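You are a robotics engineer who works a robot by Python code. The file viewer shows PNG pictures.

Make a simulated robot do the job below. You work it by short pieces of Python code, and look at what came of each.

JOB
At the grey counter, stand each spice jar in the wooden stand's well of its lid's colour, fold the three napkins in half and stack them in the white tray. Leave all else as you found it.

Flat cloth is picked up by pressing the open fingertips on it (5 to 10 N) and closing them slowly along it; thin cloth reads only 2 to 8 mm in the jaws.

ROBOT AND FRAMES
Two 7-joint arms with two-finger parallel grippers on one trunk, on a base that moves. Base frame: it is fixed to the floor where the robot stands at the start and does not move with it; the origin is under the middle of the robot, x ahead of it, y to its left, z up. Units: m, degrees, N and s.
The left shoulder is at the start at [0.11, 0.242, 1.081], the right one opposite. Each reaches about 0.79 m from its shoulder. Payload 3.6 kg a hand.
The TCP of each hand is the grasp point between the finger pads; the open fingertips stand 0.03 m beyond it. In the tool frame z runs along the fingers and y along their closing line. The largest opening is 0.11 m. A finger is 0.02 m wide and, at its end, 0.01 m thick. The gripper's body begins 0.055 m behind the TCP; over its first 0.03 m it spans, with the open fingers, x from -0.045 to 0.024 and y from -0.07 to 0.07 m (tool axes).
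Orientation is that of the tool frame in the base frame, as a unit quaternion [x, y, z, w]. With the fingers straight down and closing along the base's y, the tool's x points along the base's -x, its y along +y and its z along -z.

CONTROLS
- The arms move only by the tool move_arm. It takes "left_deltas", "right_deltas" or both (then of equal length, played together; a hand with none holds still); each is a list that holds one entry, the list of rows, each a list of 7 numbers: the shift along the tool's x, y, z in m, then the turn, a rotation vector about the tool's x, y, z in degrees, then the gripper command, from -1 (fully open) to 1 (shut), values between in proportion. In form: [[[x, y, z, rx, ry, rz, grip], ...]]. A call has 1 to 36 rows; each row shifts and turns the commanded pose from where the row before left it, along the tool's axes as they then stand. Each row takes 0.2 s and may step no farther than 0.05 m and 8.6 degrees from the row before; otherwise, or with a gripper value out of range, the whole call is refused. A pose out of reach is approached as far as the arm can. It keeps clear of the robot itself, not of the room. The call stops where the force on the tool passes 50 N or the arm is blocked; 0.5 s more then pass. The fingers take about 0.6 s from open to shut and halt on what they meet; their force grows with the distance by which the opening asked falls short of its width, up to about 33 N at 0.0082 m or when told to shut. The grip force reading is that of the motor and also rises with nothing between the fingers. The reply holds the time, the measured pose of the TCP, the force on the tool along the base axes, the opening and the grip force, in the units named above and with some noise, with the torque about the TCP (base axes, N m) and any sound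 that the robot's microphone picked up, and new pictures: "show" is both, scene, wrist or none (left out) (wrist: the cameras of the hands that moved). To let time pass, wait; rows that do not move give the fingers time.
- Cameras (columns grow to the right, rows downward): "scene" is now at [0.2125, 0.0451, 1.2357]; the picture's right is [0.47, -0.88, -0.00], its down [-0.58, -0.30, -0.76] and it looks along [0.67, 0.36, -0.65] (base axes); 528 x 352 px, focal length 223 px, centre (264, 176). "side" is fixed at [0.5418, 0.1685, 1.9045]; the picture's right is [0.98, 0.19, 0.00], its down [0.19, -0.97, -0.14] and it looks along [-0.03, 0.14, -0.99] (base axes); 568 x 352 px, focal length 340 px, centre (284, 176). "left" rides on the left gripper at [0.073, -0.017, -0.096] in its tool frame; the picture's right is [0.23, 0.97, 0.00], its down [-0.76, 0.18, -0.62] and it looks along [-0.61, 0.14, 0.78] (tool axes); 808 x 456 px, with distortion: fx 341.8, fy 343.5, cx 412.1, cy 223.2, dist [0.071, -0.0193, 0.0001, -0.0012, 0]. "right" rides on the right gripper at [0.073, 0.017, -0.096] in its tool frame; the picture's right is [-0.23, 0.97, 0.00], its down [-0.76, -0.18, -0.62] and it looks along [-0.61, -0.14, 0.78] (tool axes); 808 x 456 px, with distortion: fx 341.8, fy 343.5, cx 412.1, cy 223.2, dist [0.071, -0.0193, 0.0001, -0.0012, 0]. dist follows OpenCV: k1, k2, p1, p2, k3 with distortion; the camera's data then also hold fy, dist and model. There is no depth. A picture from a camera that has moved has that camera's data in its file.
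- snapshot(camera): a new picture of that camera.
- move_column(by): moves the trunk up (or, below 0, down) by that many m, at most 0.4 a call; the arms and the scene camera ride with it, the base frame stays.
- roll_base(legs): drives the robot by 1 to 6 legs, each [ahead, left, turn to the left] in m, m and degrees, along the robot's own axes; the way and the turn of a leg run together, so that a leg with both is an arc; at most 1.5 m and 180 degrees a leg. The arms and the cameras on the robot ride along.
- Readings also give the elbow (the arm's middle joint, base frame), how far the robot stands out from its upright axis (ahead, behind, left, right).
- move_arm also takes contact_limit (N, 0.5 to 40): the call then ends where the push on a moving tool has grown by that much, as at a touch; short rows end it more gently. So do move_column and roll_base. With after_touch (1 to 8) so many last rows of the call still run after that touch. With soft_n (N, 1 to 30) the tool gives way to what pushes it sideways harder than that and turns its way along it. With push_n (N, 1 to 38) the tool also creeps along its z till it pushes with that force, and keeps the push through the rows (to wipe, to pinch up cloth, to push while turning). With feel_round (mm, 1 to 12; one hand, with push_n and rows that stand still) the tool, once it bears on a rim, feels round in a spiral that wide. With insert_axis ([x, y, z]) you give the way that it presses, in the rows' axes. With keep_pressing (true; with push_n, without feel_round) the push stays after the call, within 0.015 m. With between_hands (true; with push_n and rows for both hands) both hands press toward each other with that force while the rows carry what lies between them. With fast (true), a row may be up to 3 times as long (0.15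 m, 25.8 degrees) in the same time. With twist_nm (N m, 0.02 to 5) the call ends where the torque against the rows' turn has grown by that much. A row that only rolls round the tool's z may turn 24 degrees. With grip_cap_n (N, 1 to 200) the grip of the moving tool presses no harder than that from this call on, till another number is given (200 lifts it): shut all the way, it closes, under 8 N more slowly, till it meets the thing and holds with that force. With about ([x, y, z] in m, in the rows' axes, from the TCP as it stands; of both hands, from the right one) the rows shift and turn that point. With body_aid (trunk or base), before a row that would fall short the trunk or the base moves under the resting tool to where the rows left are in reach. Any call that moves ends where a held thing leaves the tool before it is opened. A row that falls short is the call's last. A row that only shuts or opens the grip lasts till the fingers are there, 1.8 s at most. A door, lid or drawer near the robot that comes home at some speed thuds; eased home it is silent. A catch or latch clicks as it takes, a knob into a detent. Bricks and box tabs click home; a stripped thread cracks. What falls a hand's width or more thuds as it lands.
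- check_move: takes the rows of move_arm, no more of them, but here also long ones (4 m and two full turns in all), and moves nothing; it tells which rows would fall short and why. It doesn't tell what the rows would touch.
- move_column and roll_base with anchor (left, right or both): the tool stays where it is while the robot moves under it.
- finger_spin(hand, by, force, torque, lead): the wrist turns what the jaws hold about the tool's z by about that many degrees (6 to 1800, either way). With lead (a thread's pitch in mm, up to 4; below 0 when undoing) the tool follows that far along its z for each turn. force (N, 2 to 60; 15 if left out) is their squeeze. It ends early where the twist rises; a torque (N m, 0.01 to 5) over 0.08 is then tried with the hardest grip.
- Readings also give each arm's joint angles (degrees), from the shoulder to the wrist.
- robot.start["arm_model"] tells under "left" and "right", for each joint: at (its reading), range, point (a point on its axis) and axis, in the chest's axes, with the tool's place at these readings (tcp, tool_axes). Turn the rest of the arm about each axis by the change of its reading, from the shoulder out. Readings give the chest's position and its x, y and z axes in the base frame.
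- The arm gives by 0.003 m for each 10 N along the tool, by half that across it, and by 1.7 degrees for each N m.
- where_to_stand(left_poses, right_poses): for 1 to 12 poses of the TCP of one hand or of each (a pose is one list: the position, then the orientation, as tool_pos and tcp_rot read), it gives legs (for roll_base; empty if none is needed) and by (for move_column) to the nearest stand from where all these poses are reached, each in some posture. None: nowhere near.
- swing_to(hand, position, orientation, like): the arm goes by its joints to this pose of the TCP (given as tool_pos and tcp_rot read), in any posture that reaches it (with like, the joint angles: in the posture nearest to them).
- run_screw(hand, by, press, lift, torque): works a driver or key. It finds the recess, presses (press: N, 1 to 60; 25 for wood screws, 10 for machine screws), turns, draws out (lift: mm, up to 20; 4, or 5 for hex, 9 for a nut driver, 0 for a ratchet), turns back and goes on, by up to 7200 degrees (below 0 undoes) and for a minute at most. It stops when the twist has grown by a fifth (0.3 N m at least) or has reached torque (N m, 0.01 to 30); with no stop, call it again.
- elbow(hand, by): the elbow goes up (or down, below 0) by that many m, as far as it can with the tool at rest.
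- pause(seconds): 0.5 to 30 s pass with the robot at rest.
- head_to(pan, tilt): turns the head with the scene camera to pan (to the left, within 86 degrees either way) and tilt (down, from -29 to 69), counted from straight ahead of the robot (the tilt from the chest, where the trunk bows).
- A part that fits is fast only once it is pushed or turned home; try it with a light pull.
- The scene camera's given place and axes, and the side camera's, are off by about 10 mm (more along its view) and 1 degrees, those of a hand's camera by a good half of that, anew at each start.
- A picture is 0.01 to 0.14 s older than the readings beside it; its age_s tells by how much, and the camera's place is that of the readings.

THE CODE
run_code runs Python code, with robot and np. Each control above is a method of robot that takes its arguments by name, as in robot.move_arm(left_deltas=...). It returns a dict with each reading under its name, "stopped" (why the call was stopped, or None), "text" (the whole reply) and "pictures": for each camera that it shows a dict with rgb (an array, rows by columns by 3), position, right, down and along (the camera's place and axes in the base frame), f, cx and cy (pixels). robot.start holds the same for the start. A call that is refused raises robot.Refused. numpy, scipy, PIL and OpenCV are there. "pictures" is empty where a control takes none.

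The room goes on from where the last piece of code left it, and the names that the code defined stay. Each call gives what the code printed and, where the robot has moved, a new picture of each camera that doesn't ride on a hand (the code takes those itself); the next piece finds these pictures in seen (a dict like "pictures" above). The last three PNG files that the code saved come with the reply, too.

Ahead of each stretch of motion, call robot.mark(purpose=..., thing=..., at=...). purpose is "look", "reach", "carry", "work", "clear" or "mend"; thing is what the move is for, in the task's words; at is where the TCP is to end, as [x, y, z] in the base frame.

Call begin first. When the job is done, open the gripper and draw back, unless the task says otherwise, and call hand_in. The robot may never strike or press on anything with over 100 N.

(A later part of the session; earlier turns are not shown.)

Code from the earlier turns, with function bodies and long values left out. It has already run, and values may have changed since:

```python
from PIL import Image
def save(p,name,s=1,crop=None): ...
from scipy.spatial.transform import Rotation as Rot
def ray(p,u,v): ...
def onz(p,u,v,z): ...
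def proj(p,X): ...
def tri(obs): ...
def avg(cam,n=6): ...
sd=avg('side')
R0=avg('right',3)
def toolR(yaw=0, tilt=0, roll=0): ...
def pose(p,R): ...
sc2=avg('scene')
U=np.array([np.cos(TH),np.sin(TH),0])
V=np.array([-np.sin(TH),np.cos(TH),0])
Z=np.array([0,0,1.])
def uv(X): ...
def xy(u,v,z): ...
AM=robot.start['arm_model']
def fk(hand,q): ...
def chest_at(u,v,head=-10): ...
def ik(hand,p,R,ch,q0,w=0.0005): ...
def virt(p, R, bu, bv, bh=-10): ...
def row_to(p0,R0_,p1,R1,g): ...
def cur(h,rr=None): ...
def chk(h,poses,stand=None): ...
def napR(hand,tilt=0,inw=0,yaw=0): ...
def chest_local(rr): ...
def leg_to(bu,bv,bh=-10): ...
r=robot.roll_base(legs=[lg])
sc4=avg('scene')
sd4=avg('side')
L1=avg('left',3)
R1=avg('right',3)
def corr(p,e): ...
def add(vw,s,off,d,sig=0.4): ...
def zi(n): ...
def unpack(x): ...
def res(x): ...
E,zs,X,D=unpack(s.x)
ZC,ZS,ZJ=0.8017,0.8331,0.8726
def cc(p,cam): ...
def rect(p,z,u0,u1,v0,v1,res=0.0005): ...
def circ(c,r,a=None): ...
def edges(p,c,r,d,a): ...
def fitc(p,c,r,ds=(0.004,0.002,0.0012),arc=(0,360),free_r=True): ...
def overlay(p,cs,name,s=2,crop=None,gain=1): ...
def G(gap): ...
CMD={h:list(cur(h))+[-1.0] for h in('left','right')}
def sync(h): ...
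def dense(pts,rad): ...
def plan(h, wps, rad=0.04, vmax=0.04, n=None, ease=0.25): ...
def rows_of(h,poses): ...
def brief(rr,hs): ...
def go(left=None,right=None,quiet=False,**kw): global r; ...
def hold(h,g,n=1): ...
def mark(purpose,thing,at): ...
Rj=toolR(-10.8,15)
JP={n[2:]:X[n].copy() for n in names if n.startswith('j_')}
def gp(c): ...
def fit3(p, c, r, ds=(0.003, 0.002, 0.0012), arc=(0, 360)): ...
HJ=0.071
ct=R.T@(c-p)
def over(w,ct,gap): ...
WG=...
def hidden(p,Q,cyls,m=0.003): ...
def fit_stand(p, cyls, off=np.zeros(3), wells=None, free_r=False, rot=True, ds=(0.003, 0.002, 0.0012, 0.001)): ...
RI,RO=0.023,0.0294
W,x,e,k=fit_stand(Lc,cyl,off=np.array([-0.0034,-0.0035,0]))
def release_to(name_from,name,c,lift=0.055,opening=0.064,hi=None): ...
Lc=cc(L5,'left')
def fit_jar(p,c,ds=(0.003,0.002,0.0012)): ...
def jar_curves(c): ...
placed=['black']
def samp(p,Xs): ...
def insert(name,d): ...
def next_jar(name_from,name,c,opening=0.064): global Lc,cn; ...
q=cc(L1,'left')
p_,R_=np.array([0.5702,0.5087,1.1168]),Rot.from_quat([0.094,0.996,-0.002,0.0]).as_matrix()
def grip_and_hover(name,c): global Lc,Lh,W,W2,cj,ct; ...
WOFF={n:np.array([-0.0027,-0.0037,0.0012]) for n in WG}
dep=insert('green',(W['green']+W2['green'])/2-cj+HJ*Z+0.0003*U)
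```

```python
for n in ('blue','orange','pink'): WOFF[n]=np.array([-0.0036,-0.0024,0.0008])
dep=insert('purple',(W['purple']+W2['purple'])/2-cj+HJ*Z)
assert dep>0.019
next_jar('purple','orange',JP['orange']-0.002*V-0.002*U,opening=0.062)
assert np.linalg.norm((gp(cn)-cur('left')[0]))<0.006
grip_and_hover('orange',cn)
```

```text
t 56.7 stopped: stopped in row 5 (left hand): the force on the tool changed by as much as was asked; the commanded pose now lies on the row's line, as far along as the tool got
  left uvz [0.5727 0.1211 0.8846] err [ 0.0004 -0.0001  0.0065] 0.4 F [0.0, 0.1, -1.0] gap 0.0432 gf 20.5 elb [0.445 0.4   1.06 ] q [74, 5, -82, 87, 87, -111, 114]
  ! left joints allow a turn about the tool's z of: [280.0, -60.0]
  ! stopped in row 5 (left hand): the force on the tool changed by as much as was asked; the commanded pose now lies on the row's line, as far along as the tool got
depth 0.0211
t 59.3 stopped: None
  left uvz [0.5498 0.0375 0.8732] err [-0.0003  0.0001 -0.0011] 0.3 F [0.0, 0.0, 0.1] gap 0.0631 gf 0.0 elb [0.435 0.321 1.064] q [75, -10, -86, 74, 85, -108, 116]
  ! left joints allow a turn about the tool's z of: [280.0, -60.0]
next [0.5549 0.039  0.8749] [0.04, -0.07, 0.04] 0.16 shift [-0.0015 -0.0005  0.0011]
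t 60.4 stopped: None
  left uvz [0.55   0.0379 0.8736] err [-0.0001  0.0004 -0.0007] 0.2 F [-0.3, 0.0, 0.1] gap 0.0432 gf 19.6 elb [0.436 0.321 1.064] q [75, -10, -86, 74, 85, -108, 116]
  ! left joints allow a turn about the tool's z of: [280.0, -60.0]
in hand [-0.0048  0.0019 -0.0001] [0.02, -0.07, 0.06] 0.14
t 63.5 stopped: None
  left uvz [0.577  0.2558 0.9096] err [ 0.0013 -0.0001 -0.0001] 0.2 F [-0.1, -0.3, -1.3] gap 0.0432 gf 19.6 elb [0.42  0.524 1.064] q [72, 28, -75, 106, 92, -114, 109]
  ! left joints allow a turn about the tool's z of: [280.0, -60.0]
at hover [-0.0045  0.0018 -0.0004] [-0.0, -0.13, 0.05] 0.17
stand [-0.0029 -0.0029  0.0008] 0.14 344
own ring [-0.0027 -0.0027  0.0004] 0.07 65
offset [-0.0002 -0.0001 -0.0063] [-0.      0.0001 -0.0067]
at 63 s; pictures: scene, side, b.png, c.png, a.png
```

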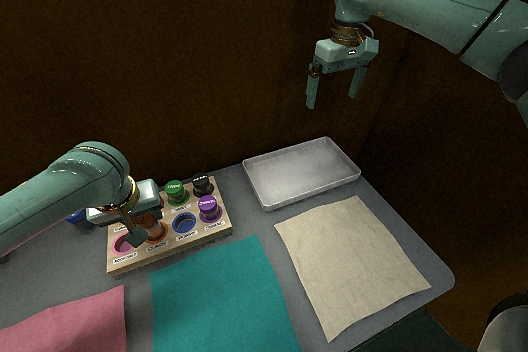

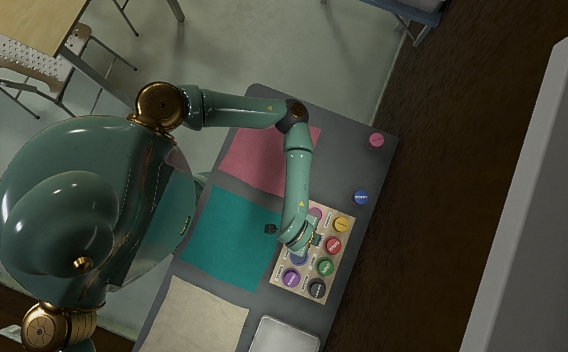

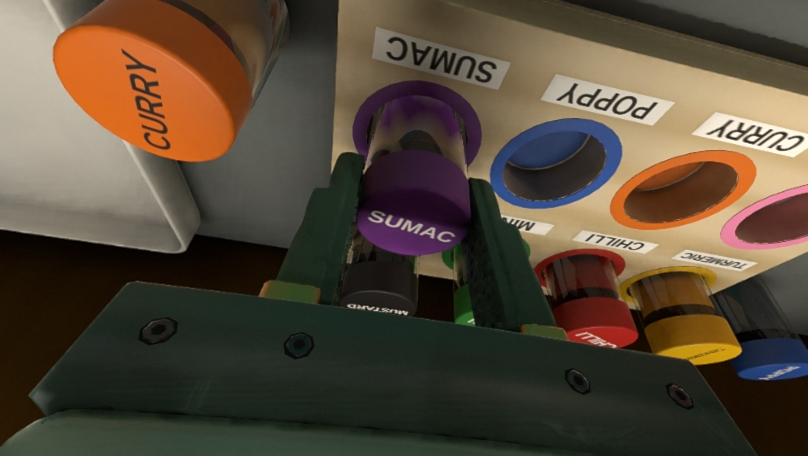

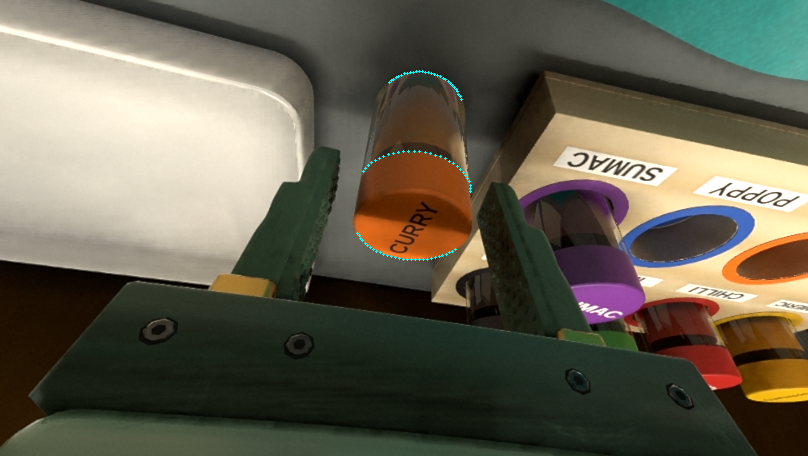

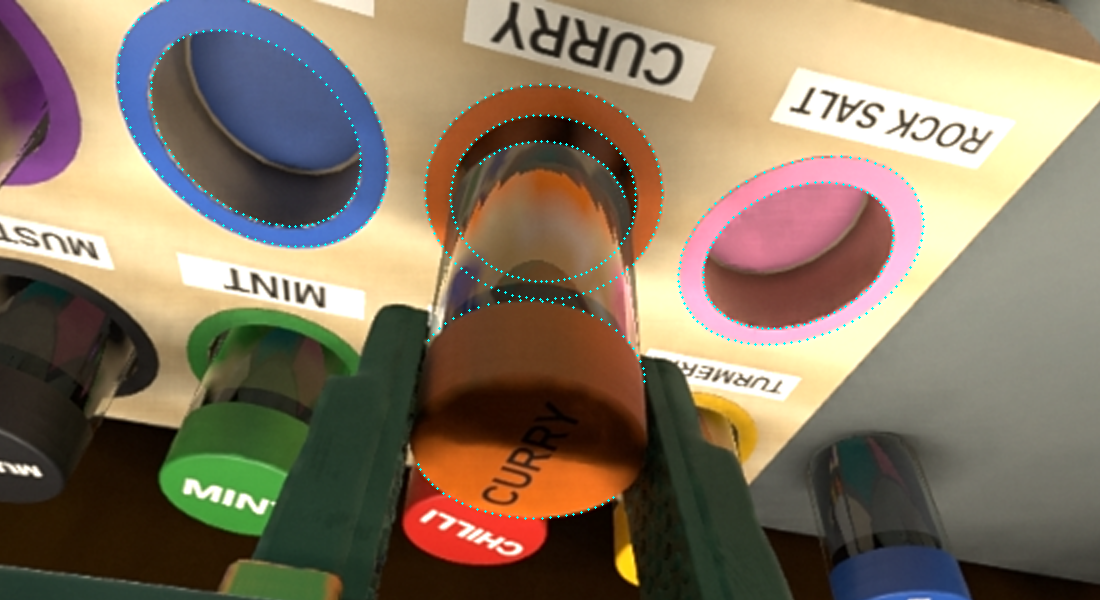

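```python
dep=insert('orange',(W['orange']+W2['orange'])/2-cj+HJ*Z)
assert dep>0.019
next_jar('orange','blue',JP['blue']-0.003*V-0.0005*U)
assert np.linalg.norm((gp(cn)-cur('left')[0]))<0.006
grip_and_hover('blue',cn)
```

```text
t 65.6 stopped: stopped in row 5 (left hand): the force on the tool changed by as much as was asked; the commanded pose now lies on the row's line, as far along as the tool got
  left uvz [0.5765 0.256  0.881 ] err [0.001  0.0001 0.0068] 0.1 F [-0.3, 0.2, -1.1] gap 0.0432 gf 19.4 elb [0.413 0.523 1.047] q [69, 28, -75, 104, 86, -111, 106]
  ! left joints allow a turn about the tool's z of: [270.0, -60.0]
  ! stopped in row 5 (left hand): the force on the tool changed by as much as was asked; the commanded pose now lies on the row's line, as far along as the tool got
depth 0.0221
t 69.0 stopped: None
  left uvz [0.6873 0.42   0.8742] err [ 0.0007 -0.0002 -0.0001] 0.3 F [0.2, -0.2, 0.0] gap 0.0641 gf 0.1 elb [0.392 0.573 1.061] q [68, 38, -64, 80, 86, -96, 65]
  ! left joints allow a turn about the tool's z of: [230.0, -110.0]
next [0.6951 0.4219 0.8736] [0.05, -0.03, -0.05] 0.17 shift [ 0.0013 -0.      0.0001]
t 69.7 stopped: None
  left uvz [0.6877 0.42   0.8745] err [ 0.0011 -0.0002  0.0002] 0.3 F [-0.2, 1.7, 1.6] gap 0.0432 gf 23.2 elb [0.392 0.572 1.061] q [68, 38, -64, 80, 86, -96, 65]
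  ! left joints allow a turn about the tool's z of: [230.0, -110.0]
in hand [-0.007   0.0021  0.0026] [0.04, 0.01, -0.02] 0.17
t 72.9 stopped: None
  left uvz [0.5723 0.1877 0.9112] err [-0.0001 -0.0002 -0.0006] 0.3 F [0.0, 0.3, -1.3] gap 0.0432 gf 23.0 elb [0.444 0.466 1.072] q [76, 17, -80, 100, 92, -115, 115]
  ! left joints allow a turn about the tool's z of: [280.0, -50.0]
at hover [-0.0073  0.0019  0.003 ] [0.14, 0.21, -0.11] 0.23
stand [-0.0032 -0.002  -0.0003] 0.13 174
own ring [-0.0035 -0.002   0.0004] 0.07 64
offset [-0.      0.0008 -0.0065] [-0.0003  0.0008 -0.0058]
at 73 s; pictures: scene, side, b.png, c.png, a.png
```

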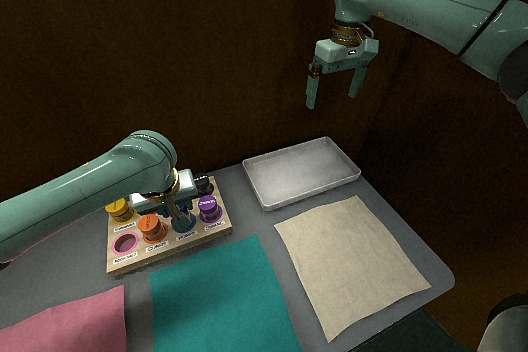

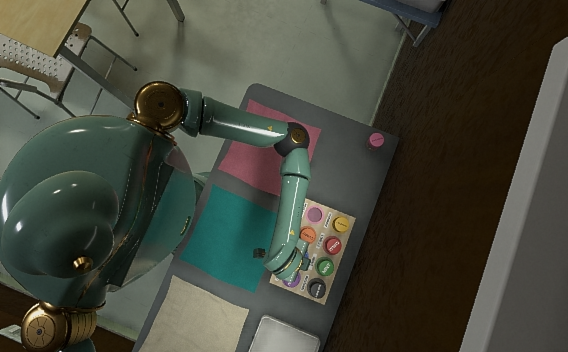

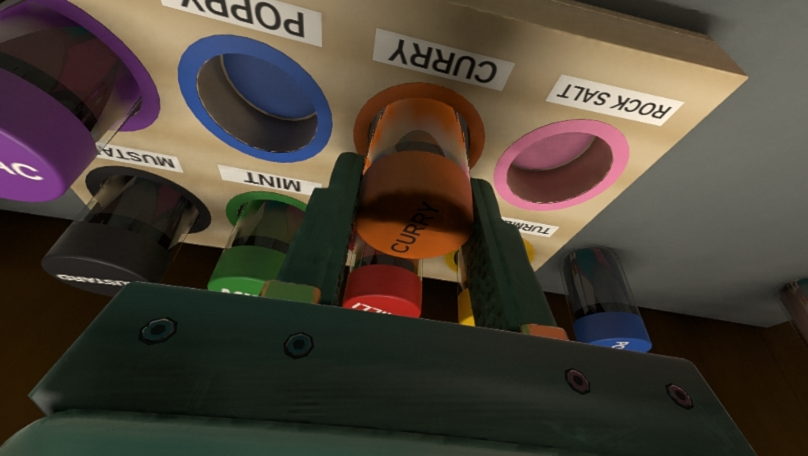

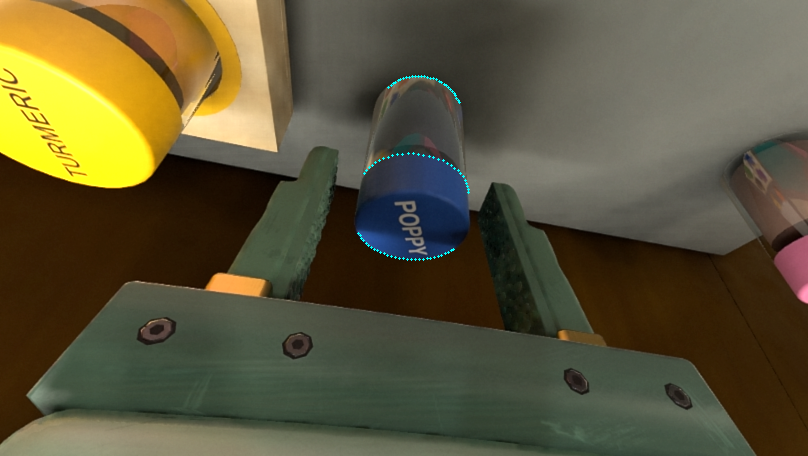

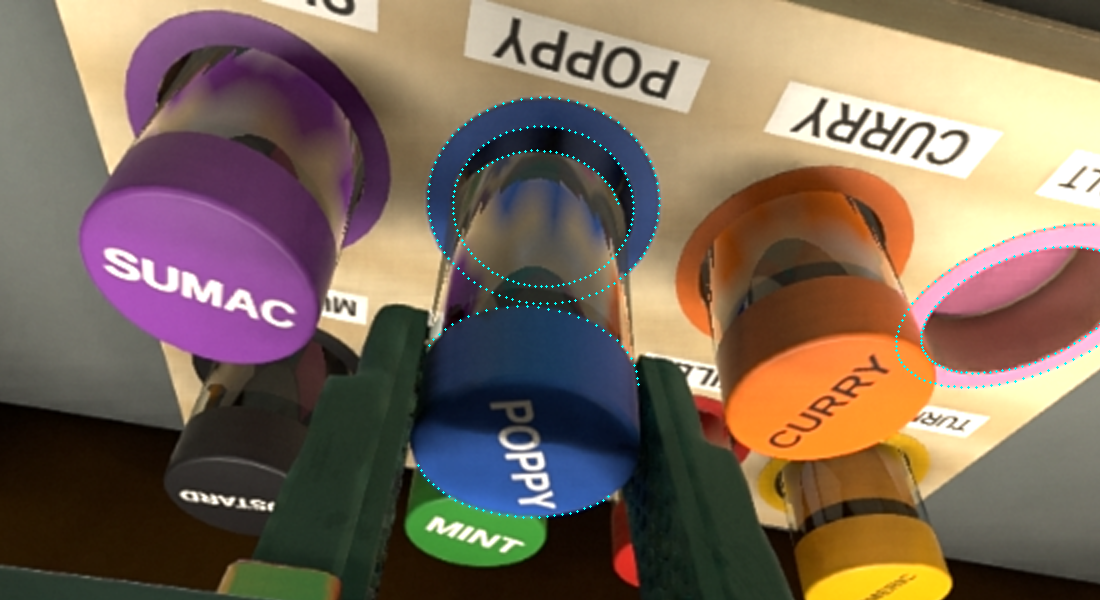

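```python
WOFF['pink']=np.array([-0.0026,-0.0033,0.0008])
dep=insert('blue',(W['blue']+W2['blue'])/2-cj+HJ*Z)
assert dep>0.019
next_jar('blue','pink',JP['pink']-0.0035*V+0.0*U)
assert np.linalg.norm((gp(cn)-cur('left')[0]))<0.006
grip_and_hover('pink',cn)
```

```text
t 75.0 stopped: stopped in row 5 (left hand): the force on the tool changed by as much as was asked; the commanded pose now lies on the row's line, as far along as the tool got
  left uvz [0.5724 0.189  0.883 ] err [0.0001 0.0003 0.0063] 0.2 F [-0.1, -0.1, -1.1] gap 0.0432 gf 23.5 elb [0.437 0.466 1.055] q [73, 17, -80, 98, 87, -112, 113]
  ! left joints allow a turn about the tool's z of: [280.0, -60.0]
  ! stopped in row 5 (left hand): the force on the tool changed by as much as was asked; the commanded pose now lies on the row's line, as far along as the tool got
depth 0.0221
t 79.5 stopped: None
  left uvz [0.6748 0.6071 0.8741] err [ 0.0001 -0.0009 -0.0002] 0.3 F [0.0, 0.1, 0.0] gap 0.0636 gf 0.0 elb [0.338 0.637 1.081] q [64, 53, -56, 70, 92, -86, 36]
  ! left joints allow a turn about the tool's z of: [200.0, -130.0]
next [0.6838 0.6097 0.8727] [0.09, 0.07, -0.05] 0.2 shift [0.0025 0.0007 0.0002]
t 80.6 stopped: None
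  left uvz [0.6769 0.6078 0.8746] err [-0.0003 -0.0009  0.0003] 0.5 F [-1.0, 0.5, 1.8] gap 0.0432 gf 23.3 elb [0.341 0.635 1.081] q [64, 53, -56, 68, 92, -87, 36]
  ! left joints allow a turn about the tool's z of: [200.0, -130.0]
in hand [-0.0072  0.0018  0.0036] [0.06, -0.01, 0.02] 0.17
t 84.2 stopped: None
  left uvz [0.5736 0.3222 0.9126] err [-0.0003 -0.001  -0.0001] 0.2 F [0.1, 0.1, -1.3] gap 0.0432 gf 22.9 elb [0.393 0.58  1.077] q [72, 40, -74, 112, 92, -110, 102]
  ! left joints allow a turn about the tool's z of: [270.0, -70.0]
at hover [-0.007   0.0017  0.0039] [0.04, 0.29, -0.1] 0.21
stand [-0.0025 -0.0027  0.0005] 0.09 59
own ring [-0.0025 -0.0027  0.0005] 0.09 59
offset [ 0.0004  0.0017 -0.0061] [ 0.0004  0.0017 -0.0061]
at 84 s; pictures: scene, side, b.png, c.png, a.png
```

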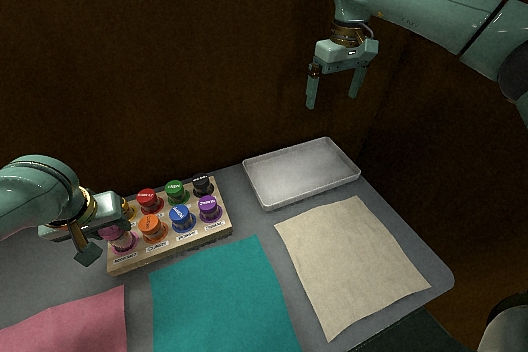

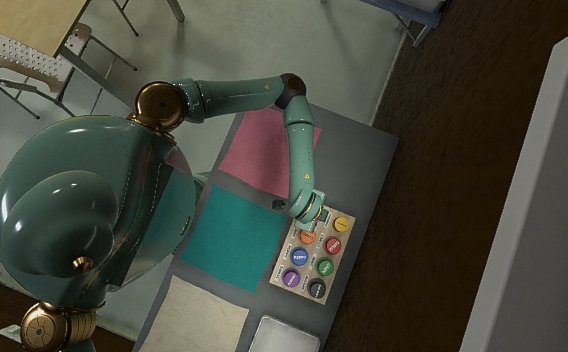

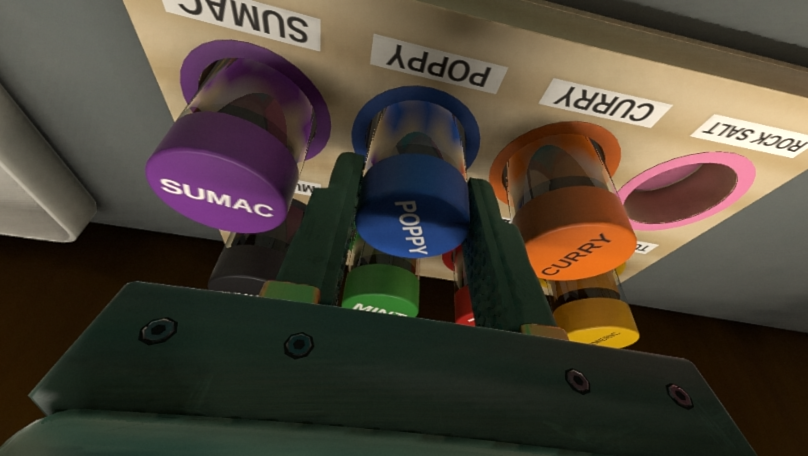

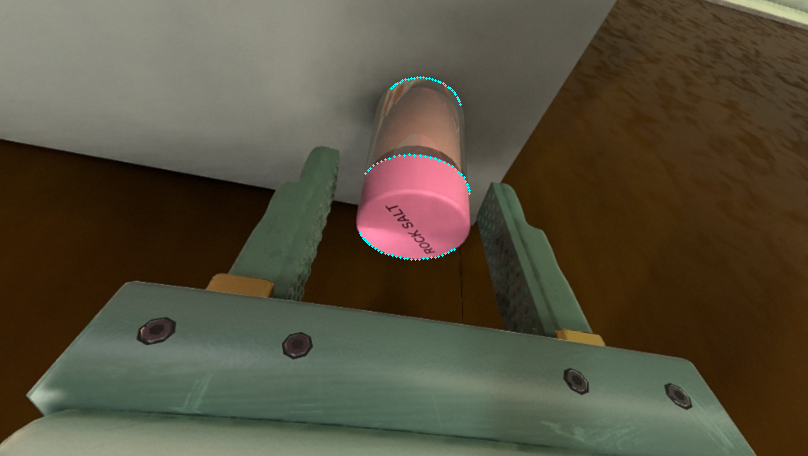

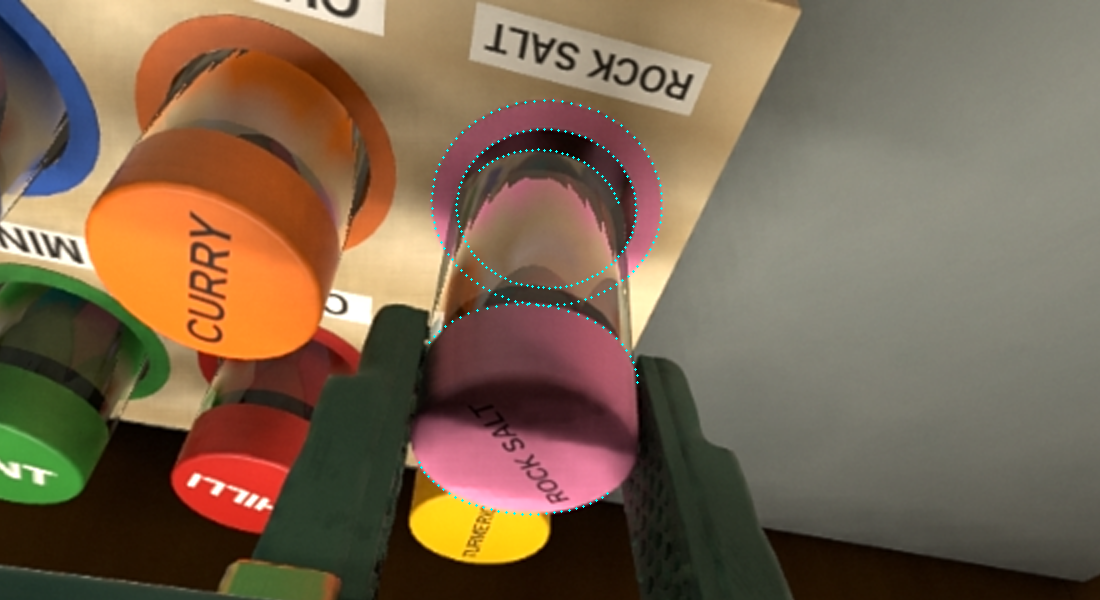

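```python
dep=insert('pink',(W['pink']+W2['pink'])/2-cj+HJ*Z)
S2,S4,SD,RR0,RR1=cc(sc2,'scene'),cc(sc4,'scene'),cc(sd4,'side'),cc(R0,'right'),cc(R1,'right')
print('side wall',uv(onz(cc(sd,'side'),335/3,990/3,0.0)),uv(onz(cc(sd,'side'),335/3,990/3,0.08)))
for q,u,v in [(S2,1280,120),(S2,1150,390),(S4,1230,95),(S4,1072,475)]:
    o,d=ray(q,u/3,v/3); t=(0.747-o@U)/(d@U); print('corner',uv(o+t*d))
S5=cc(avg('scene'),'scene')
ims=[rect(q,0.830,0.50,0.78,-0.37,0.05,0.0007) for q in (S2,S5)]
ims2=[rect(q,0.830,0.50,0.78,-0.37,0.05,0.0007) for q in (SD,RR1)]
im=np.vstack([np.hstack(ims),np.hstack(ims2)])
Image.fromarray(im).save('a.png');print(im.shape)
ims=[rect(q,0.8045,0.20,0.54,-0.32,0.66,0.0007) for q in (S5,SD)]
Image.fromarray(np.vstack(ims)).save('c.png')
```

```text
t 86.4 stopped: stopped in row 5 (left hand): the force on the tool changed by as much as was asked; the commanded pose now lies on the row's line, as far along as the tool got
  left uvz [0.574  0.3239 0.8841] err [-0.0003 -0.001   0.0065] 0.1 F [-0.1, 0.1, -1.2] gap 0.0432 gf 22.4 elb [0.386 0.579 1.062] q [68, 40, -74, 110, 87, -106, 99]
  ! left joints allow a turn about the tool's z of: [270.0, -70.0]
  ! stopped in row 5 (left hand): the force on the tool changed by as much as was asked; the commanded pose now lies on the row's line, as far along as the tool got
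depth 0.0224
side wall [-0.1489 -0.574   0.    ] [-0.1214 -0.5389  0.08  ]
corner [ 0.747  -0.5588  1.0204]
corner [ 0.747  -0.5611  0.7344]
corner [ 0.747  -0.5533  1.1183]
corner [ 0.747  -0.5614  0.6135]
(802, 1200, 3)
at 86 s; pictures: scene, side, b.png, a.png, c.png
```

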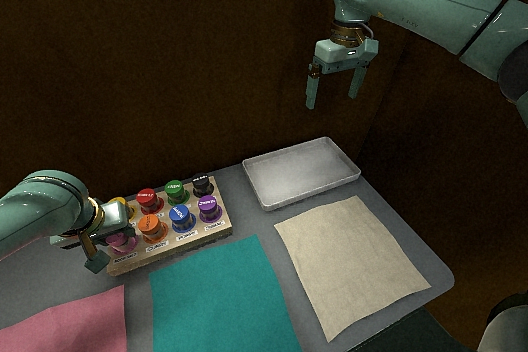

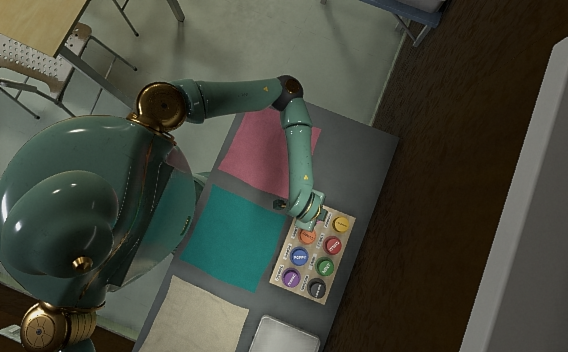

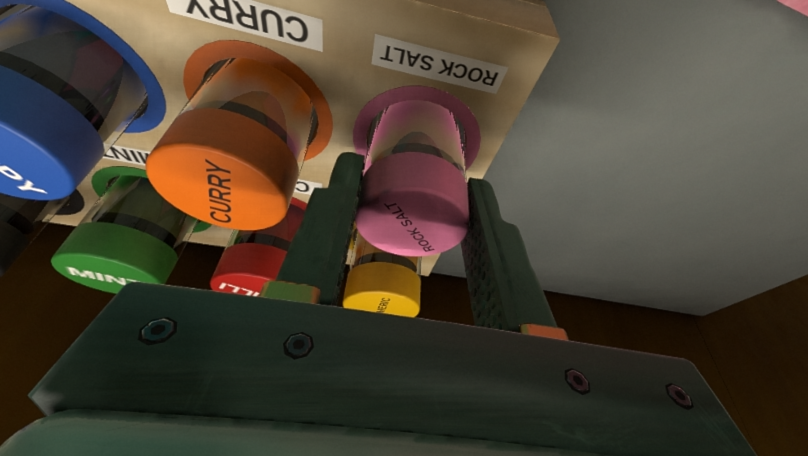

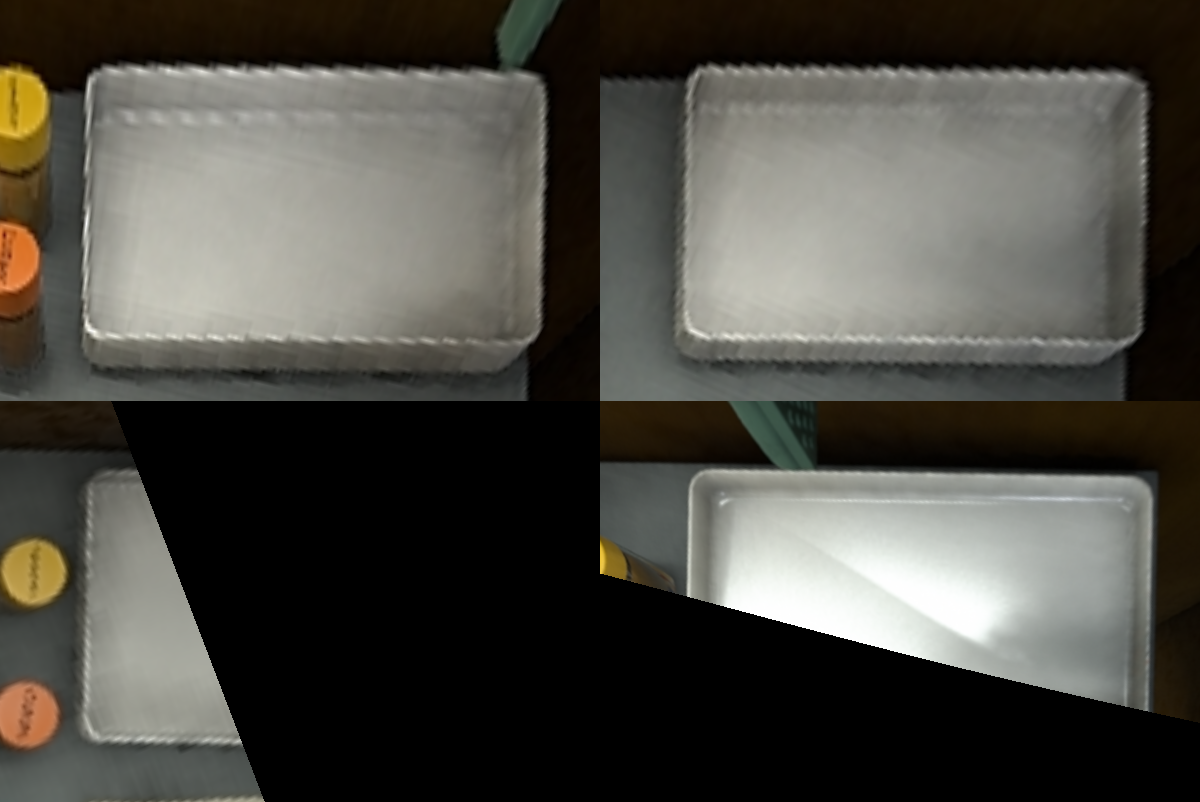

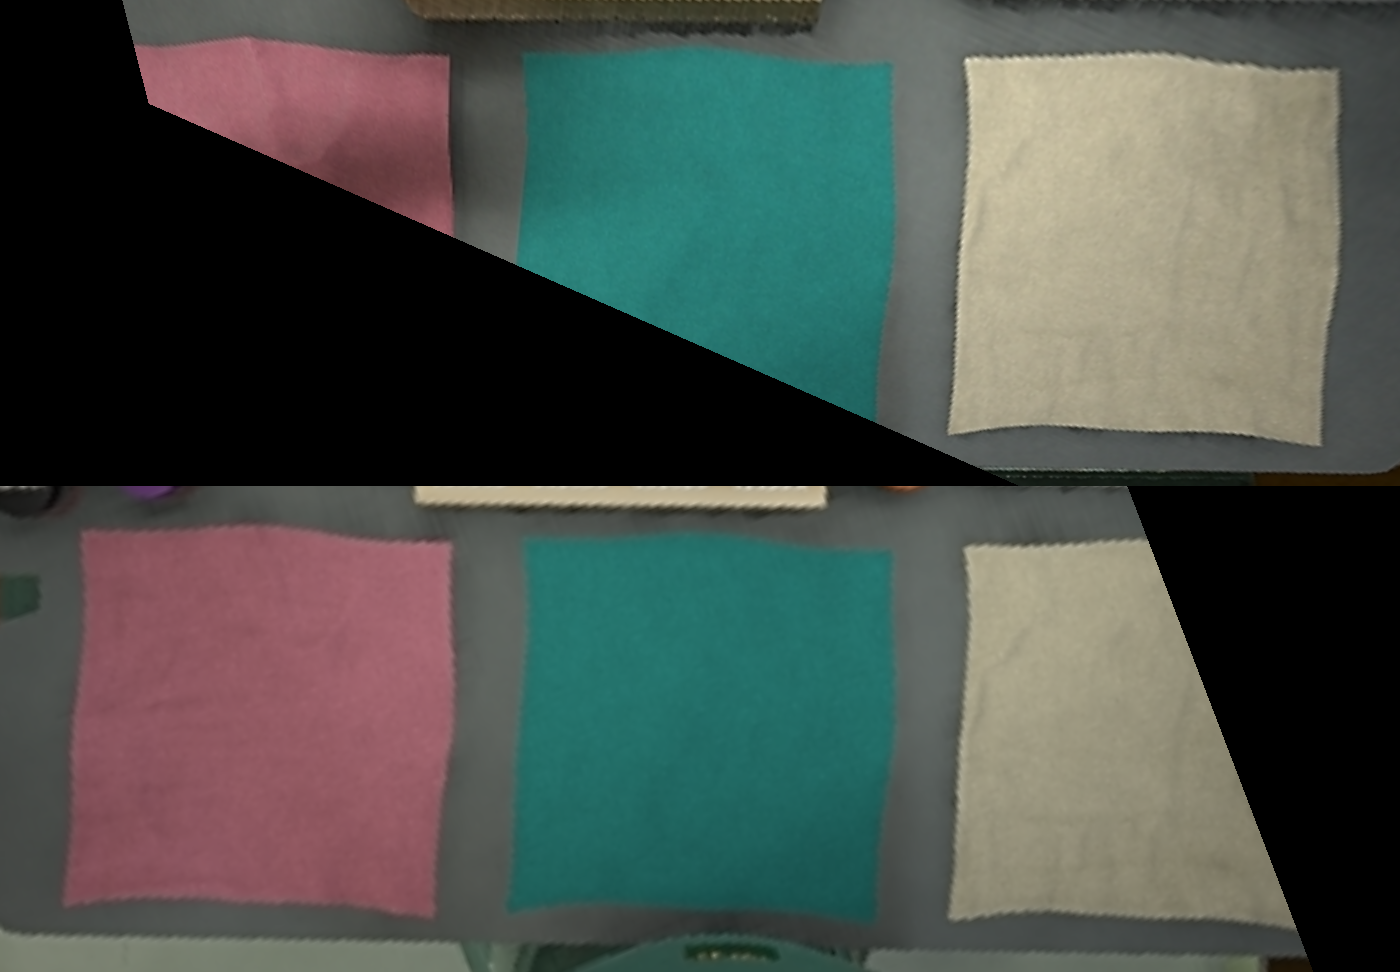

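```python
NAP={k:{c:X[k[0]+'_'+c] for c in('fl','fr','nl','nr')} for k in('pink','teal','beige')}
def pinch_pts(k,ins=0.028):
    n=NAP[k];a=(n['fl']+n['nl'])/2;b=(n['fr']+n['nr'])/2;e=(a-b)/np.linalg.norm(a-b)
    return {'left':a-ins*e,'right':b+ins*e},np.degrees(np.arctan2(-(e@U),e@V))
for k in NAP: 
    pp,yw=pinch_pts(k);print(k,uv(pp['left']),uv(pp['right']),yw)
CH0=chest_local(r)
def tipose(h,u,v,z,tilt,yaw=0):
    R=napR(h,tilt,0,yaw);return xy(u,v,z)-0.03*R[:,2],R
def trial(stand,seqs,verbose=True):
    ch=chest_at(*stand)
    for h in('left','right'):
        q=np.array(r[h+'_joint angles']);o=[]
        for p,R in seqs[h]:
            q,e,ea,pts=ik(h,p,R,ch,q);o.append((q.round(0).astype(int).tolist(),round(e,3),uv(pts[3]).round(2).tolist()))
        if verbose:
            for t in o: print('   ',h,t)
        print(' ',stand,h,chk(h,seqs[h],stand)['text'][:230])
def pick_seq(k):
    pp,yw=pinch_pts(k);return {h:[tipose(h,*uv(pp[h])[:2],z,0,yw) for z in(0.87,0.803,0.95)] for h in pp}
def tray_seq(): return {h:[tipose(h,u,v,z,t) for u,z,t in((0.55,0.96,20),(0.70,0.96,35),(0.70,0.91,35),(0.60,0.82,40),(0.55,0.9,30))] for h,v in(('left',-0.07),('right',-0.272))}
print('pink')
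for st in((0.083,0.30,-10),(0.06,0.34,-10)): trial(st,pick_seq('pink'))
print('tray')
for st in((0.083,0.03,-10),(0.083,0.07,-10),(0.083,0.10,-18)): trial(st,tray_seq())
print('teal,beige')
for st in((0.083,0.03,-10),(0.083,0.07,-10)):
    trial(st,pick_seq('teal'));trial(st,pick_seq('beige'))
```

```text
pink [0.3774 0.5816 0.8042] [0.3714 0.3802 0.8042] -1.7124244434253162
teal [0.3722 0.2718 0.8042] [0.3662 0.0709 0.8042] -1.7132039309207652
beige [ 0.3674 -0.037   0.8042] [ 0.3601 -0.2414  0.8042] -2.041152390144964
pink
    left ([61, 75, -74, 143, 100, -102, 8], np.float64(0.0), [0.24, 0.84, 1.13])
    left ([52, 72, -79, 136, 84, -93, 3], np.float64(0.0), [0.25, 0.83, 1.1])
    left ([43, 68, -33, 144, 136, -137, 26], np.float64(0.008), [0.25, 0.82, 1.09])
  (0.083, 0.3, -10) left left hand would fall short: row 3 (row 3: joint 4 at its end (1 is at the shoulder); short by 0.072 m and 0.0 degrees; the last pose is in reach with the trunk moved by 0.05 m; with body_aid the robot looks for a place from which 
    right ([78, -3, -92, 108, 109, -117, 61], np.float64(0.0), [0.45, 0.1, 1.07])
    right ([69, -2, -96, 103, 97, -112, 54], np.float64(0.0), [0.42, 0.1, 1.03])
    right ([92, -4, -88, 111, 123, -116, 65], np.float64(0.0), [0.46, 0.11, 1.15])
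  (0.083, 0.3, -10) right every row is in reach
    left ([62, 64, -73, 140, 104, -111, 17], np.float64(0.0), [0.27, 0.85, 1.1])
    left ([52, 62, -75, 133, 88, -102, 10], np.float64(0.0), [0.26, 0.84, 1.06])
    left ([80, 66, -73, 143, 125, -118, 24], np.float64(0.0), [0.28, 0.85, 1.14])
  (0.06, 0.34, -10) left every row is in reach
    right ([77, 6, -91, 113, 109, -118, 57], np.float64(0.0), [0.43, 0.1, 1.07])
    right ([68, 6, -94, 107, 96, -113, 50], np.float64(0.0), [0.4, 0.09, 1.03])
    right ([92, 5, -88, 115, 124, -116, 61], np.float64(0.0), [0.44, 0.1, 1.15])
  (0.06, 0.34, -10) right every row is in reach
tray
    left ([84, -5, -79, 89, 100, -127, 43], np.float64(0.0), [0.46, 0.21, 1.12])
    left ([88, -9, -84, 63, 74, -98, 13], np.float64(0.0), [0.46, 0.19, 1.13])
    left ([84, -10, -87, 60, 68, -91, 12], np.float64(0.0), [0.45, 0.19, 1.11])
    left ([72, -5, -97, 80, 55, -100, 36], np.float64(0.0), [0.43, 0.21, 1.04])
    left ([82, -4, -91, 93, 82, -116, 45], np.float64(0.0), [0.45, 0.22, 1.09])
  (0.083, 0.03, -10) left every row is in reach
    right ([87, 70, -80, 126, 98, -96, -4], np.float64(0.0), [0.29, -0.49, 1.16])
    right ([84, 56, -79, 102, 78, -79, -18], np.float64(0.0), [0.35, -0.45, 1.14])
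    right ([78, 55, -80, 99, 71, -72, -18], np.float64(0.0), [0.35, -0.45, 1.12])
    right ([60, 64, -83, 117, 39, -64, 2], np.float64(0.0), [0.28, -0.48, 1.09])
    right ([71, 72, -80, 130, 69, -82, -1], np.float64(0.0), [0.27, -0.5, 1.13])
  (0.083, 0.03, -10) right every row is in reach
    left ([84, -13, -79, 80, 97, -125, 40], np.float64(0.0), [0.45, 0.21, 1.12])
    left ([90, -18, -85, 51, 74, -93, 9], np.float64(0.0), [0.44, 0.19, 1.14])
    left ([85, -19, -89, 47, 69, -87, 8], np.float64(0.0), [0.43, 0.18, 1.12])
    left ([73, -14, -99, 70, 56, -96, 35], np.float64(0.0), [0.42, 0.21, 1.05])
    left ([82, -12, -92, 84, 82, -113, 43], np.float64(0.0), [0.44, 0.22, 1.1])
  (0.083, 0.07, -10) left every row is in reach
    right ([89, 75, -83, 124, 99, -91, -13], np.float64(0.0), [0.26, -0.47, 1.17])
    right ([85, 60, -81, 100, 80, -74, -25], np.float64(0.0), [0.33, -0.43, 1.15])
    right ([80, 59, -82, 97, 73, -67, -25], np.float64(0.0), [0.33, -0.43, 1.13])
    right ([61, 70, -85, 114, 39, -56, -4], np.float64(0.0), [0.27, -0.45, 1.1])
    right ([71, 78, -80, 128, 70, -74, -10], np.float64(0.0), [0.24, -0.47, 1.15])
  (0.083, 0.07, -10) right every row is in reach
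    left ([85, -8, -79, 82, 100, -128, 47], np.float64(0.0), [0.47, 0.22, 1.12])
    left ([90, -11, -85, 56, 75, -99, 17], np.float64(0.0), [0.47, 0.2, 1.14])
    left ([85, -12, -88, 53, 70, -92, 16], np.float64(0.0), [0.46, 0.2, 1.12])
    left ([73, -9, -98, 72, 58, -101, 41], np.float64(0.0), [0.45, 0.21, 1.05])
    left ([83, -8, -92, 85, 84, -117, 49], np.float64(0.0), [0.47, 0.22, 1.1])
  (0.083, 0.1, -18) left every row is in reach
    right ([85, 65, -77, 114, 100, -93, -20], np.float64(0.0), [0.24, -0.44, 1.15])
    right ([83, 48, -75, 88, 81, -75, -35], np.float64(0.0), [0.31, -0.39, 1.13])
    right ([78, 47, -76, 86, 75, -68, -36], np.float64(0.0), [0.31, -0.39, 1.11])
    right ([58, 60, -76, 106, 46, -55, -20], np.float64(0.0), [0.23, -0.42, 1.07])
    right ([69, 68, -74, 119, 74, -75, -20], np.float64(0.0), [0.21, -0.44, 1.12])
  (0.083, 0.1, -18) right every row is in reach
teal,beige
    left ([32, 57, -41, 144, 112, -135, 27], np.float64(0.003), [0.25, 0.52, 1.02])
    left ([18, 53, -40, 138, 91, -125, 12], np.float64(0.0), [0.21, 0.51, 0.99])
    left ([52, 57, -42, 144, 145, -149, 45], np.float64(0.013), [0.3, 0.52, 1.06])
  (0.083, 0.03, -10) left left hand would fall short: row 1, 3 (row 1: joint 4 at its end (1 is at the shoulder); short by 0.008 m and 3.0 degrees; the last pose is in reach with the trunk moved by 0.1 m; with body_aid the robot looks for a place from whic
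    right ([77, 4, -92, 117, 109, -118, 63], np.float64(0.0), [0.45, -0.21, 1.07])
    right ([68, 5, -96, 111, 96, -114, 56], np.float64(0.0), [0.42, -0.21, 1.02])
    right ([92, 3, -88, 120, 124, -116, 66], np.float64(0.0), [0.47, -0.2, 1.15])
  (0.083, 0.03, -10) right every row is in reach
    left ([73, 0, -89, 112, 110, -124, 61], np.float64(0.0), [0.44, 0.24, 1.05])
    left ([63, 1, -92, 106, 96, -120, 52], np.float64(0.0), [0.41, 0.25, 1.0])
    left ([89, -1, -86, 115, 124, -121, 65], np.float64(0.0), [0.46, 0.23, 1.13])
  (0.083, 0.03, -10) left every row is in reach
    right ([125, 63, -147, 144, 92, -73, 11], np.float64(0.008), [0.31, -0.48, 1.23])
    right ([109, 60, -146, 140, 73, -67, 18], np.float64(0.0), [0.33, -0.47, 1.19])
    right ([145, 64, -147, 144, 119, -81, 3], np.float64(0.018), [0.28, -0.49, 1.28])
  (0.083, 0.03, -10) right right hand would fall short: row 1, 3 (row 1: joint 4 at its end (1 is at the shoulder); short by 0.025 m and 6.0 degrees; the last pose is in reach with the trunk moved by 0.1 m; with body_aid the robot looks for a place from whi
    left ([48, 53, -60, 144, 110, -131, 36], np.float64(0.001), [0.3, 0.54, 1.03])
    left ([35, 52, -61, 137, 90, -122, 23], np.float64(0.0), [0.26, 0.54, 1.0])
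    left ([61, 50, -54, 144, 144, -148, 55], np.float64(0.011), [0.34, 0.53, 1.07])
  (0.083, 0.07, -10) left left hand would fall short: row 1, 3 (row 1: joint 4 at its end (1 is at the shoulder); short by 0.004 m and 1.0 degrees; the last pose is in reach with the trunk moved by 0.05 m; with body_aid the robot looks for a place from whi
    right ([77, 12, -92, 124, 109, -119, 63], np.float64(0.0), [0.44, -0.21, 1.07])
    right ([67, 13, -95, 118, 95, -115, 55], np.float64(0.0), [0.42, -0.21, 1.02])
    right ([92, 10, -88, 127, 124, -116, 66], np.float64(0.0), [0.47, -0.2, 1.15])
  (0.083, 0.07, -10) right every row is in reach
    left ([72, -7, -88, 103, 109, -125, 60], np.float64(0.0), [0.43, 0.24, 1.05])
    left ([63, -6, -92, 98, 96, -119, 51], np.float64(0.0), [0.41, 0.25, 1.01])
    left ([88, -8, -86, 106, 124, -122, 64], np.float64(0.0), [0.46, 0.24, 1.13])
  (0.083, 0.07, -10) left every row is in reach
    right ([106, 82, -124, 144, 96, -88, 2], np.float64(0.004), [0.22, -0.48, 1.18])
    right ([95, 77, -128, 138, 78, -76, 3], np.float64(0.0), [0.25, -0.47, 1.16])
    right ([149, 82, -147, 144, 122, -98, 0], np.float64(0.014), [0.21, -0.48, 1.22])
  (0.083, 0.07, -10) right right hand would fall short: row 1, 3 (row 1: joint 4 at its end (1 is at the shoulder); short by 0.011 m and 3.0 degrees; the last pose is in reach with the trunk moved by 0.1 m; with body_aid the robot looks for a place from whi
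at 86 s; pictures: scene, side
```

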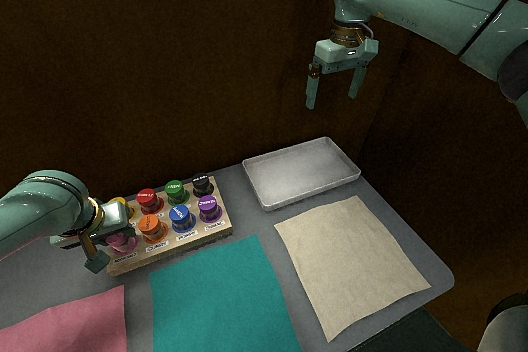

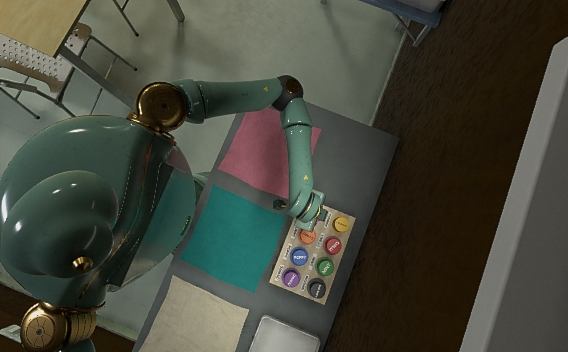

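```python
def pick_seq(k):
    pp,yw=pinch_pts(k);return {h:[tipose(h,uv(pp[h])[0]+du,uv(pp[h])[1],z,0,yw) for du,z in((0,0.85),(0,0.803),(0.045,0.95))] for h in pp}
def tray_seq(): return {h:[tipose(h,u,v,z,t) for u,z,t in((0.55,0.96,25),(0.70,0.95,38),(0.70,0.91,38),(0.60,0.82,40),(0.55,0.9,30))] for h,v in(('left',-0.07),('right',-0.272))}
def wr(p,R): return p-0.19*R[:,2]
res_=[]
seqs=[pick_seq('teal'),pick_seq('beige'),tray_seq()]
for dz,cx in((0,0.072),(0.05,0.053),(0.1,0.035)):
  for bu in np.arange(0.0,0.101,0.01):
    for bv in np.arange(0.06,0.15,0.01):
        for bh in range(-24,-5,2):
            Rz=Rot.from_euler('z',bh,degrees=True).as_matrix()
            sh={h:xy(bu,bv,0)+Rz@np.array([cx,s*0.242,1.183+dz]) for h,s in(('left',1),('right',-1))}
            ds=[np.linalg.norm(wr(p,R)-sh[h]) for sq in seqs for h in sq for p,R in sq[h]]
            m=min(min(ds)-0.25,0.595-max(ds),(uv(sh['right'])[1]-0.313-0.06+0.56)-0.012)
            res_.append((round(m,4),dz,round(bu,2),round(bv,2),bh,round(min(ds),3),round(max(ds),3)))
res_.sort(reverse=True)
for dz in(0,0.05,0.1): print([t for t in res_ if t[1]==dz][:4])
for q4 in (10,20,30,40,130,140,144):
    q=np.array(AM['left']['at']);q[3]=q4;a,b,pts=fk('left',q);print(q4,np.linalg.norm(a-0.19*b[:,2]-pts[1]))
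```

```text
[(np.float64(0.0121), 0, np.float64(0.01), np.float64(0.09), -24, np.float64(0.262), np.float64(0.578)), (np.float64(0.0106), 0, np.float64(0.06), np.float64(0.08), -12, np.float64(0.262), np.float64(0.584)), (np.float64(0.0106), 0, np.float64(0.02), np.float64(0.09), -22, np.float64(0.261), np.float64(0.579)), (np.float64(0.0105), 0, np.float64(0.01), np.float64(0.1), -24, np.float64(0.264), np.float64(0.584))]
[(np.float64(0.0174), 0.05, np.float64(0.05), np.float64(0.09), -24, np.float64(0.268), np.float64(0.576)), (np.float64(0.0163), 0.05, np.float64(0.06), np.float64(0.09), -22, np.float64(0.266), np.float64(0.577)), (np.float64(0.0149), 0.05, np.float64(0.07), np.float64(0.09), -20, np.float64(0.265), np.float64(0.578)), (np.float64(0.0137), 0.05, np.float64(0.08), np.float64(0.09), -18, np.float64(0.264), np.float64(0.579))]
[(np.float64(0.0142), 0.1, np.float64(0.09), np.float64(0.09), -24, np.float64(0.264), np.float64(0.579)), (np.float64(0.013), 0.1, np.float64(0.1), np.float64(0.09), -22, np.float64(0.263), np.float64(0.58)), (np.float64(0.0117), 0.1, np.float64(0.09), np.float64(0.08), -24, np.float64(0.263), np.float64(0.572)), (np.float64(0.0117), 0.1, np.float64(0.08), np.float64(0.08), -24, np.float64(0.272), np.float64(0.579))]
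10 0.6028494278641662
20 0.6010670615605616
30 0.5947174517711162
40 0.5838491584685008
130 0.30716655496737366
140 0.26095284952908077
144 0.24191366472815976
at 86 s; pictures: none, as the robot has not moved
```

```python
SD0=cc(sd,'side')
for n,u,v,z in [('table corner',165,170,0.74),('chair seat corner',160,280,0.45),('chair seat c2',275,90,0.45),('chair foot',297,415,0),('chair foot2',115,353,0),('chair foot3',412,105,0),('table foot',545,62,0)]:
    print(n,uv(onz(SD0,u/3,v/3,z)))
ST=(0.035,0.10,-20)
for nm,sq in(('teal',pick_seq('teal')),('beige',pick_seq('beige')),('tray',tray_seq())):
    print(nm);trial(ST,sq)
print('pink');trial((0.04,0.32,-10),pick_seq('pink'))
```

```text
table corner [-0.4884  0.5321  0.74  ]
chair seat corner [-0.6647  0.4401  0.45  ]
chair seat c2 [-0.6375  0.7774  0.45  ]
chair foot [-0.6612  0.3461  0.    ]
chair foot2 [-1.0417  0.3316  0.    ]
chair foot3 [-0.7215  1.0063  0.    ]
table foot [-0.5101  1.1875  0.    ]
teal
    left ([61, 62, -78, 141, 98, -109, 31], np.float64(0.0), [0.33, 0.56, 1.08])
    left ([54, 60, -80, 136, 87, -103, 25], np.float64(0.0), [0.32, 0.55, 1.06])
    left ([82, 62, -75, 137, 125, -118, 32], np.float64(0.0), [0.36, 0.55, 1.14])
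  (0.035, 0.1, -20) left every row is in reach
    right ([74, 8, -90, 110, 105, -117, 41], np.float64(0.0), [0.34, -0.22, 1.06])
    right ([68, 9, -91, 106, 96, -113, 36], np.float64(0.0), [0.33, -0.22, 1.02])
    right ([90, 7, -85, 105, 123, -119, 39], np.float64(0.0), [0.37, -0.21, 1.14])
  (0.035, 0.1, -20) right every row is in reach
beige
    left ([70, 0, -84, 98, 105, -122, 55], np.float64(0.0), [0.41, 0.25, 1.04])
    left ([64, 0, -86, 94, 96, -118, 48], np.float64(0.0), [0.4, 0.25, 1.01])
    left ([87, 1, -81, 95, 122, -124, 54], np.float64(0.0), [0.45, 0.25, 1.13])
  (0.035, 0.1, -20) left every row is in reach
    right ([75, 65, -87, 125, 101, -97, -7], np.float64(0.0), [0.16, -0.44, 1.12])
    right ([69, 63, -88, 121, 93, -91, -11], np.float64(0.0), [0.16, -0.44, 1.1])
    right ([92, 61, -86, 120, 123, -110, -4], np.float64(0.0), [0.19, -0.44, 1.17])
  (0.035, 0.1, -20) right every row is in reach
tray
    left ([86, -5, -79, 78, 92, -122, 40], np.float64(0.0), [0.44, 0.22, 1.12])
    left ([90, -12, -87, 45, 70, -88, 8], np.float64(0.0), [0.42, 0.18, 1.14])
    left ([86, -13, -89, 41, 67, -82, 7], np.float64(0.0), [0.42, 0.18, 1.12])
    left ([76, -8, -97, 64, 57, -93, 33], np.float64(0.0), [0.41, 0.21, 1.06])
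    left ([84, -5, -91, 79, 82, -110, 40], np.float64(0.0), [0.43, 0.22, 1.11])
  (0.035, 0.1, -20) left every row is in reach
    right ([85, 56, -77, 105, 93, -88, -25], np.float64(0.0), [0.21, -0.43, 1.15])
    right ([84, 38, -76, 73, 78, -67, -43], np.float64(0.0), [0.29, -0.36, 1.12])
    right ([80, 36, -77, 70, 75, -61, -45], np.float64(0.0), [0.29, -0.36, 1.11])
    right ([63, 50, -76, 93, 52, -54, -29], np.float64(0.0), [0.21, -0.4, 1.06])
    right ([74, 58, -76, 107, 77, -75, -26], np.float64(0.0), [0.2, -0.43, 1.11])
  (0.035, 0.1, -20) right every row is in reach
pink
    left ([60, 66, -73, 134, 100, -106, 8], np.float64(0.0), [0.24, 0.83, 1.1])
    left ([54, 64, -75, 129, 90, -99, 4], np.float64(0.0), [0.23, 0.83, 1.07])
    left ([81, 63, -73, 129, 125, -118, 12], np.float64(0.0), [0.27, 0.83, 1.14])
  (0.04, 0.32, -10) left every row is in reach
    right ([76, 3, -91, 104, 105, -115, 51], np.float64(0.0), [0.4, 0.09, 1.06])
    right ([69, 3, -93, 100, 97, -111, 46], np.float64(0.0), [0.39, 0.09, 1.03])
    right ([91, 3, -85, 100, 123, -118, 48], np.float64(0.0), [0.42, 0.09, 1.15])
  (0.04, 0.32, -10) right every row is in reach
at 86 s; pictures: scene, side
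```

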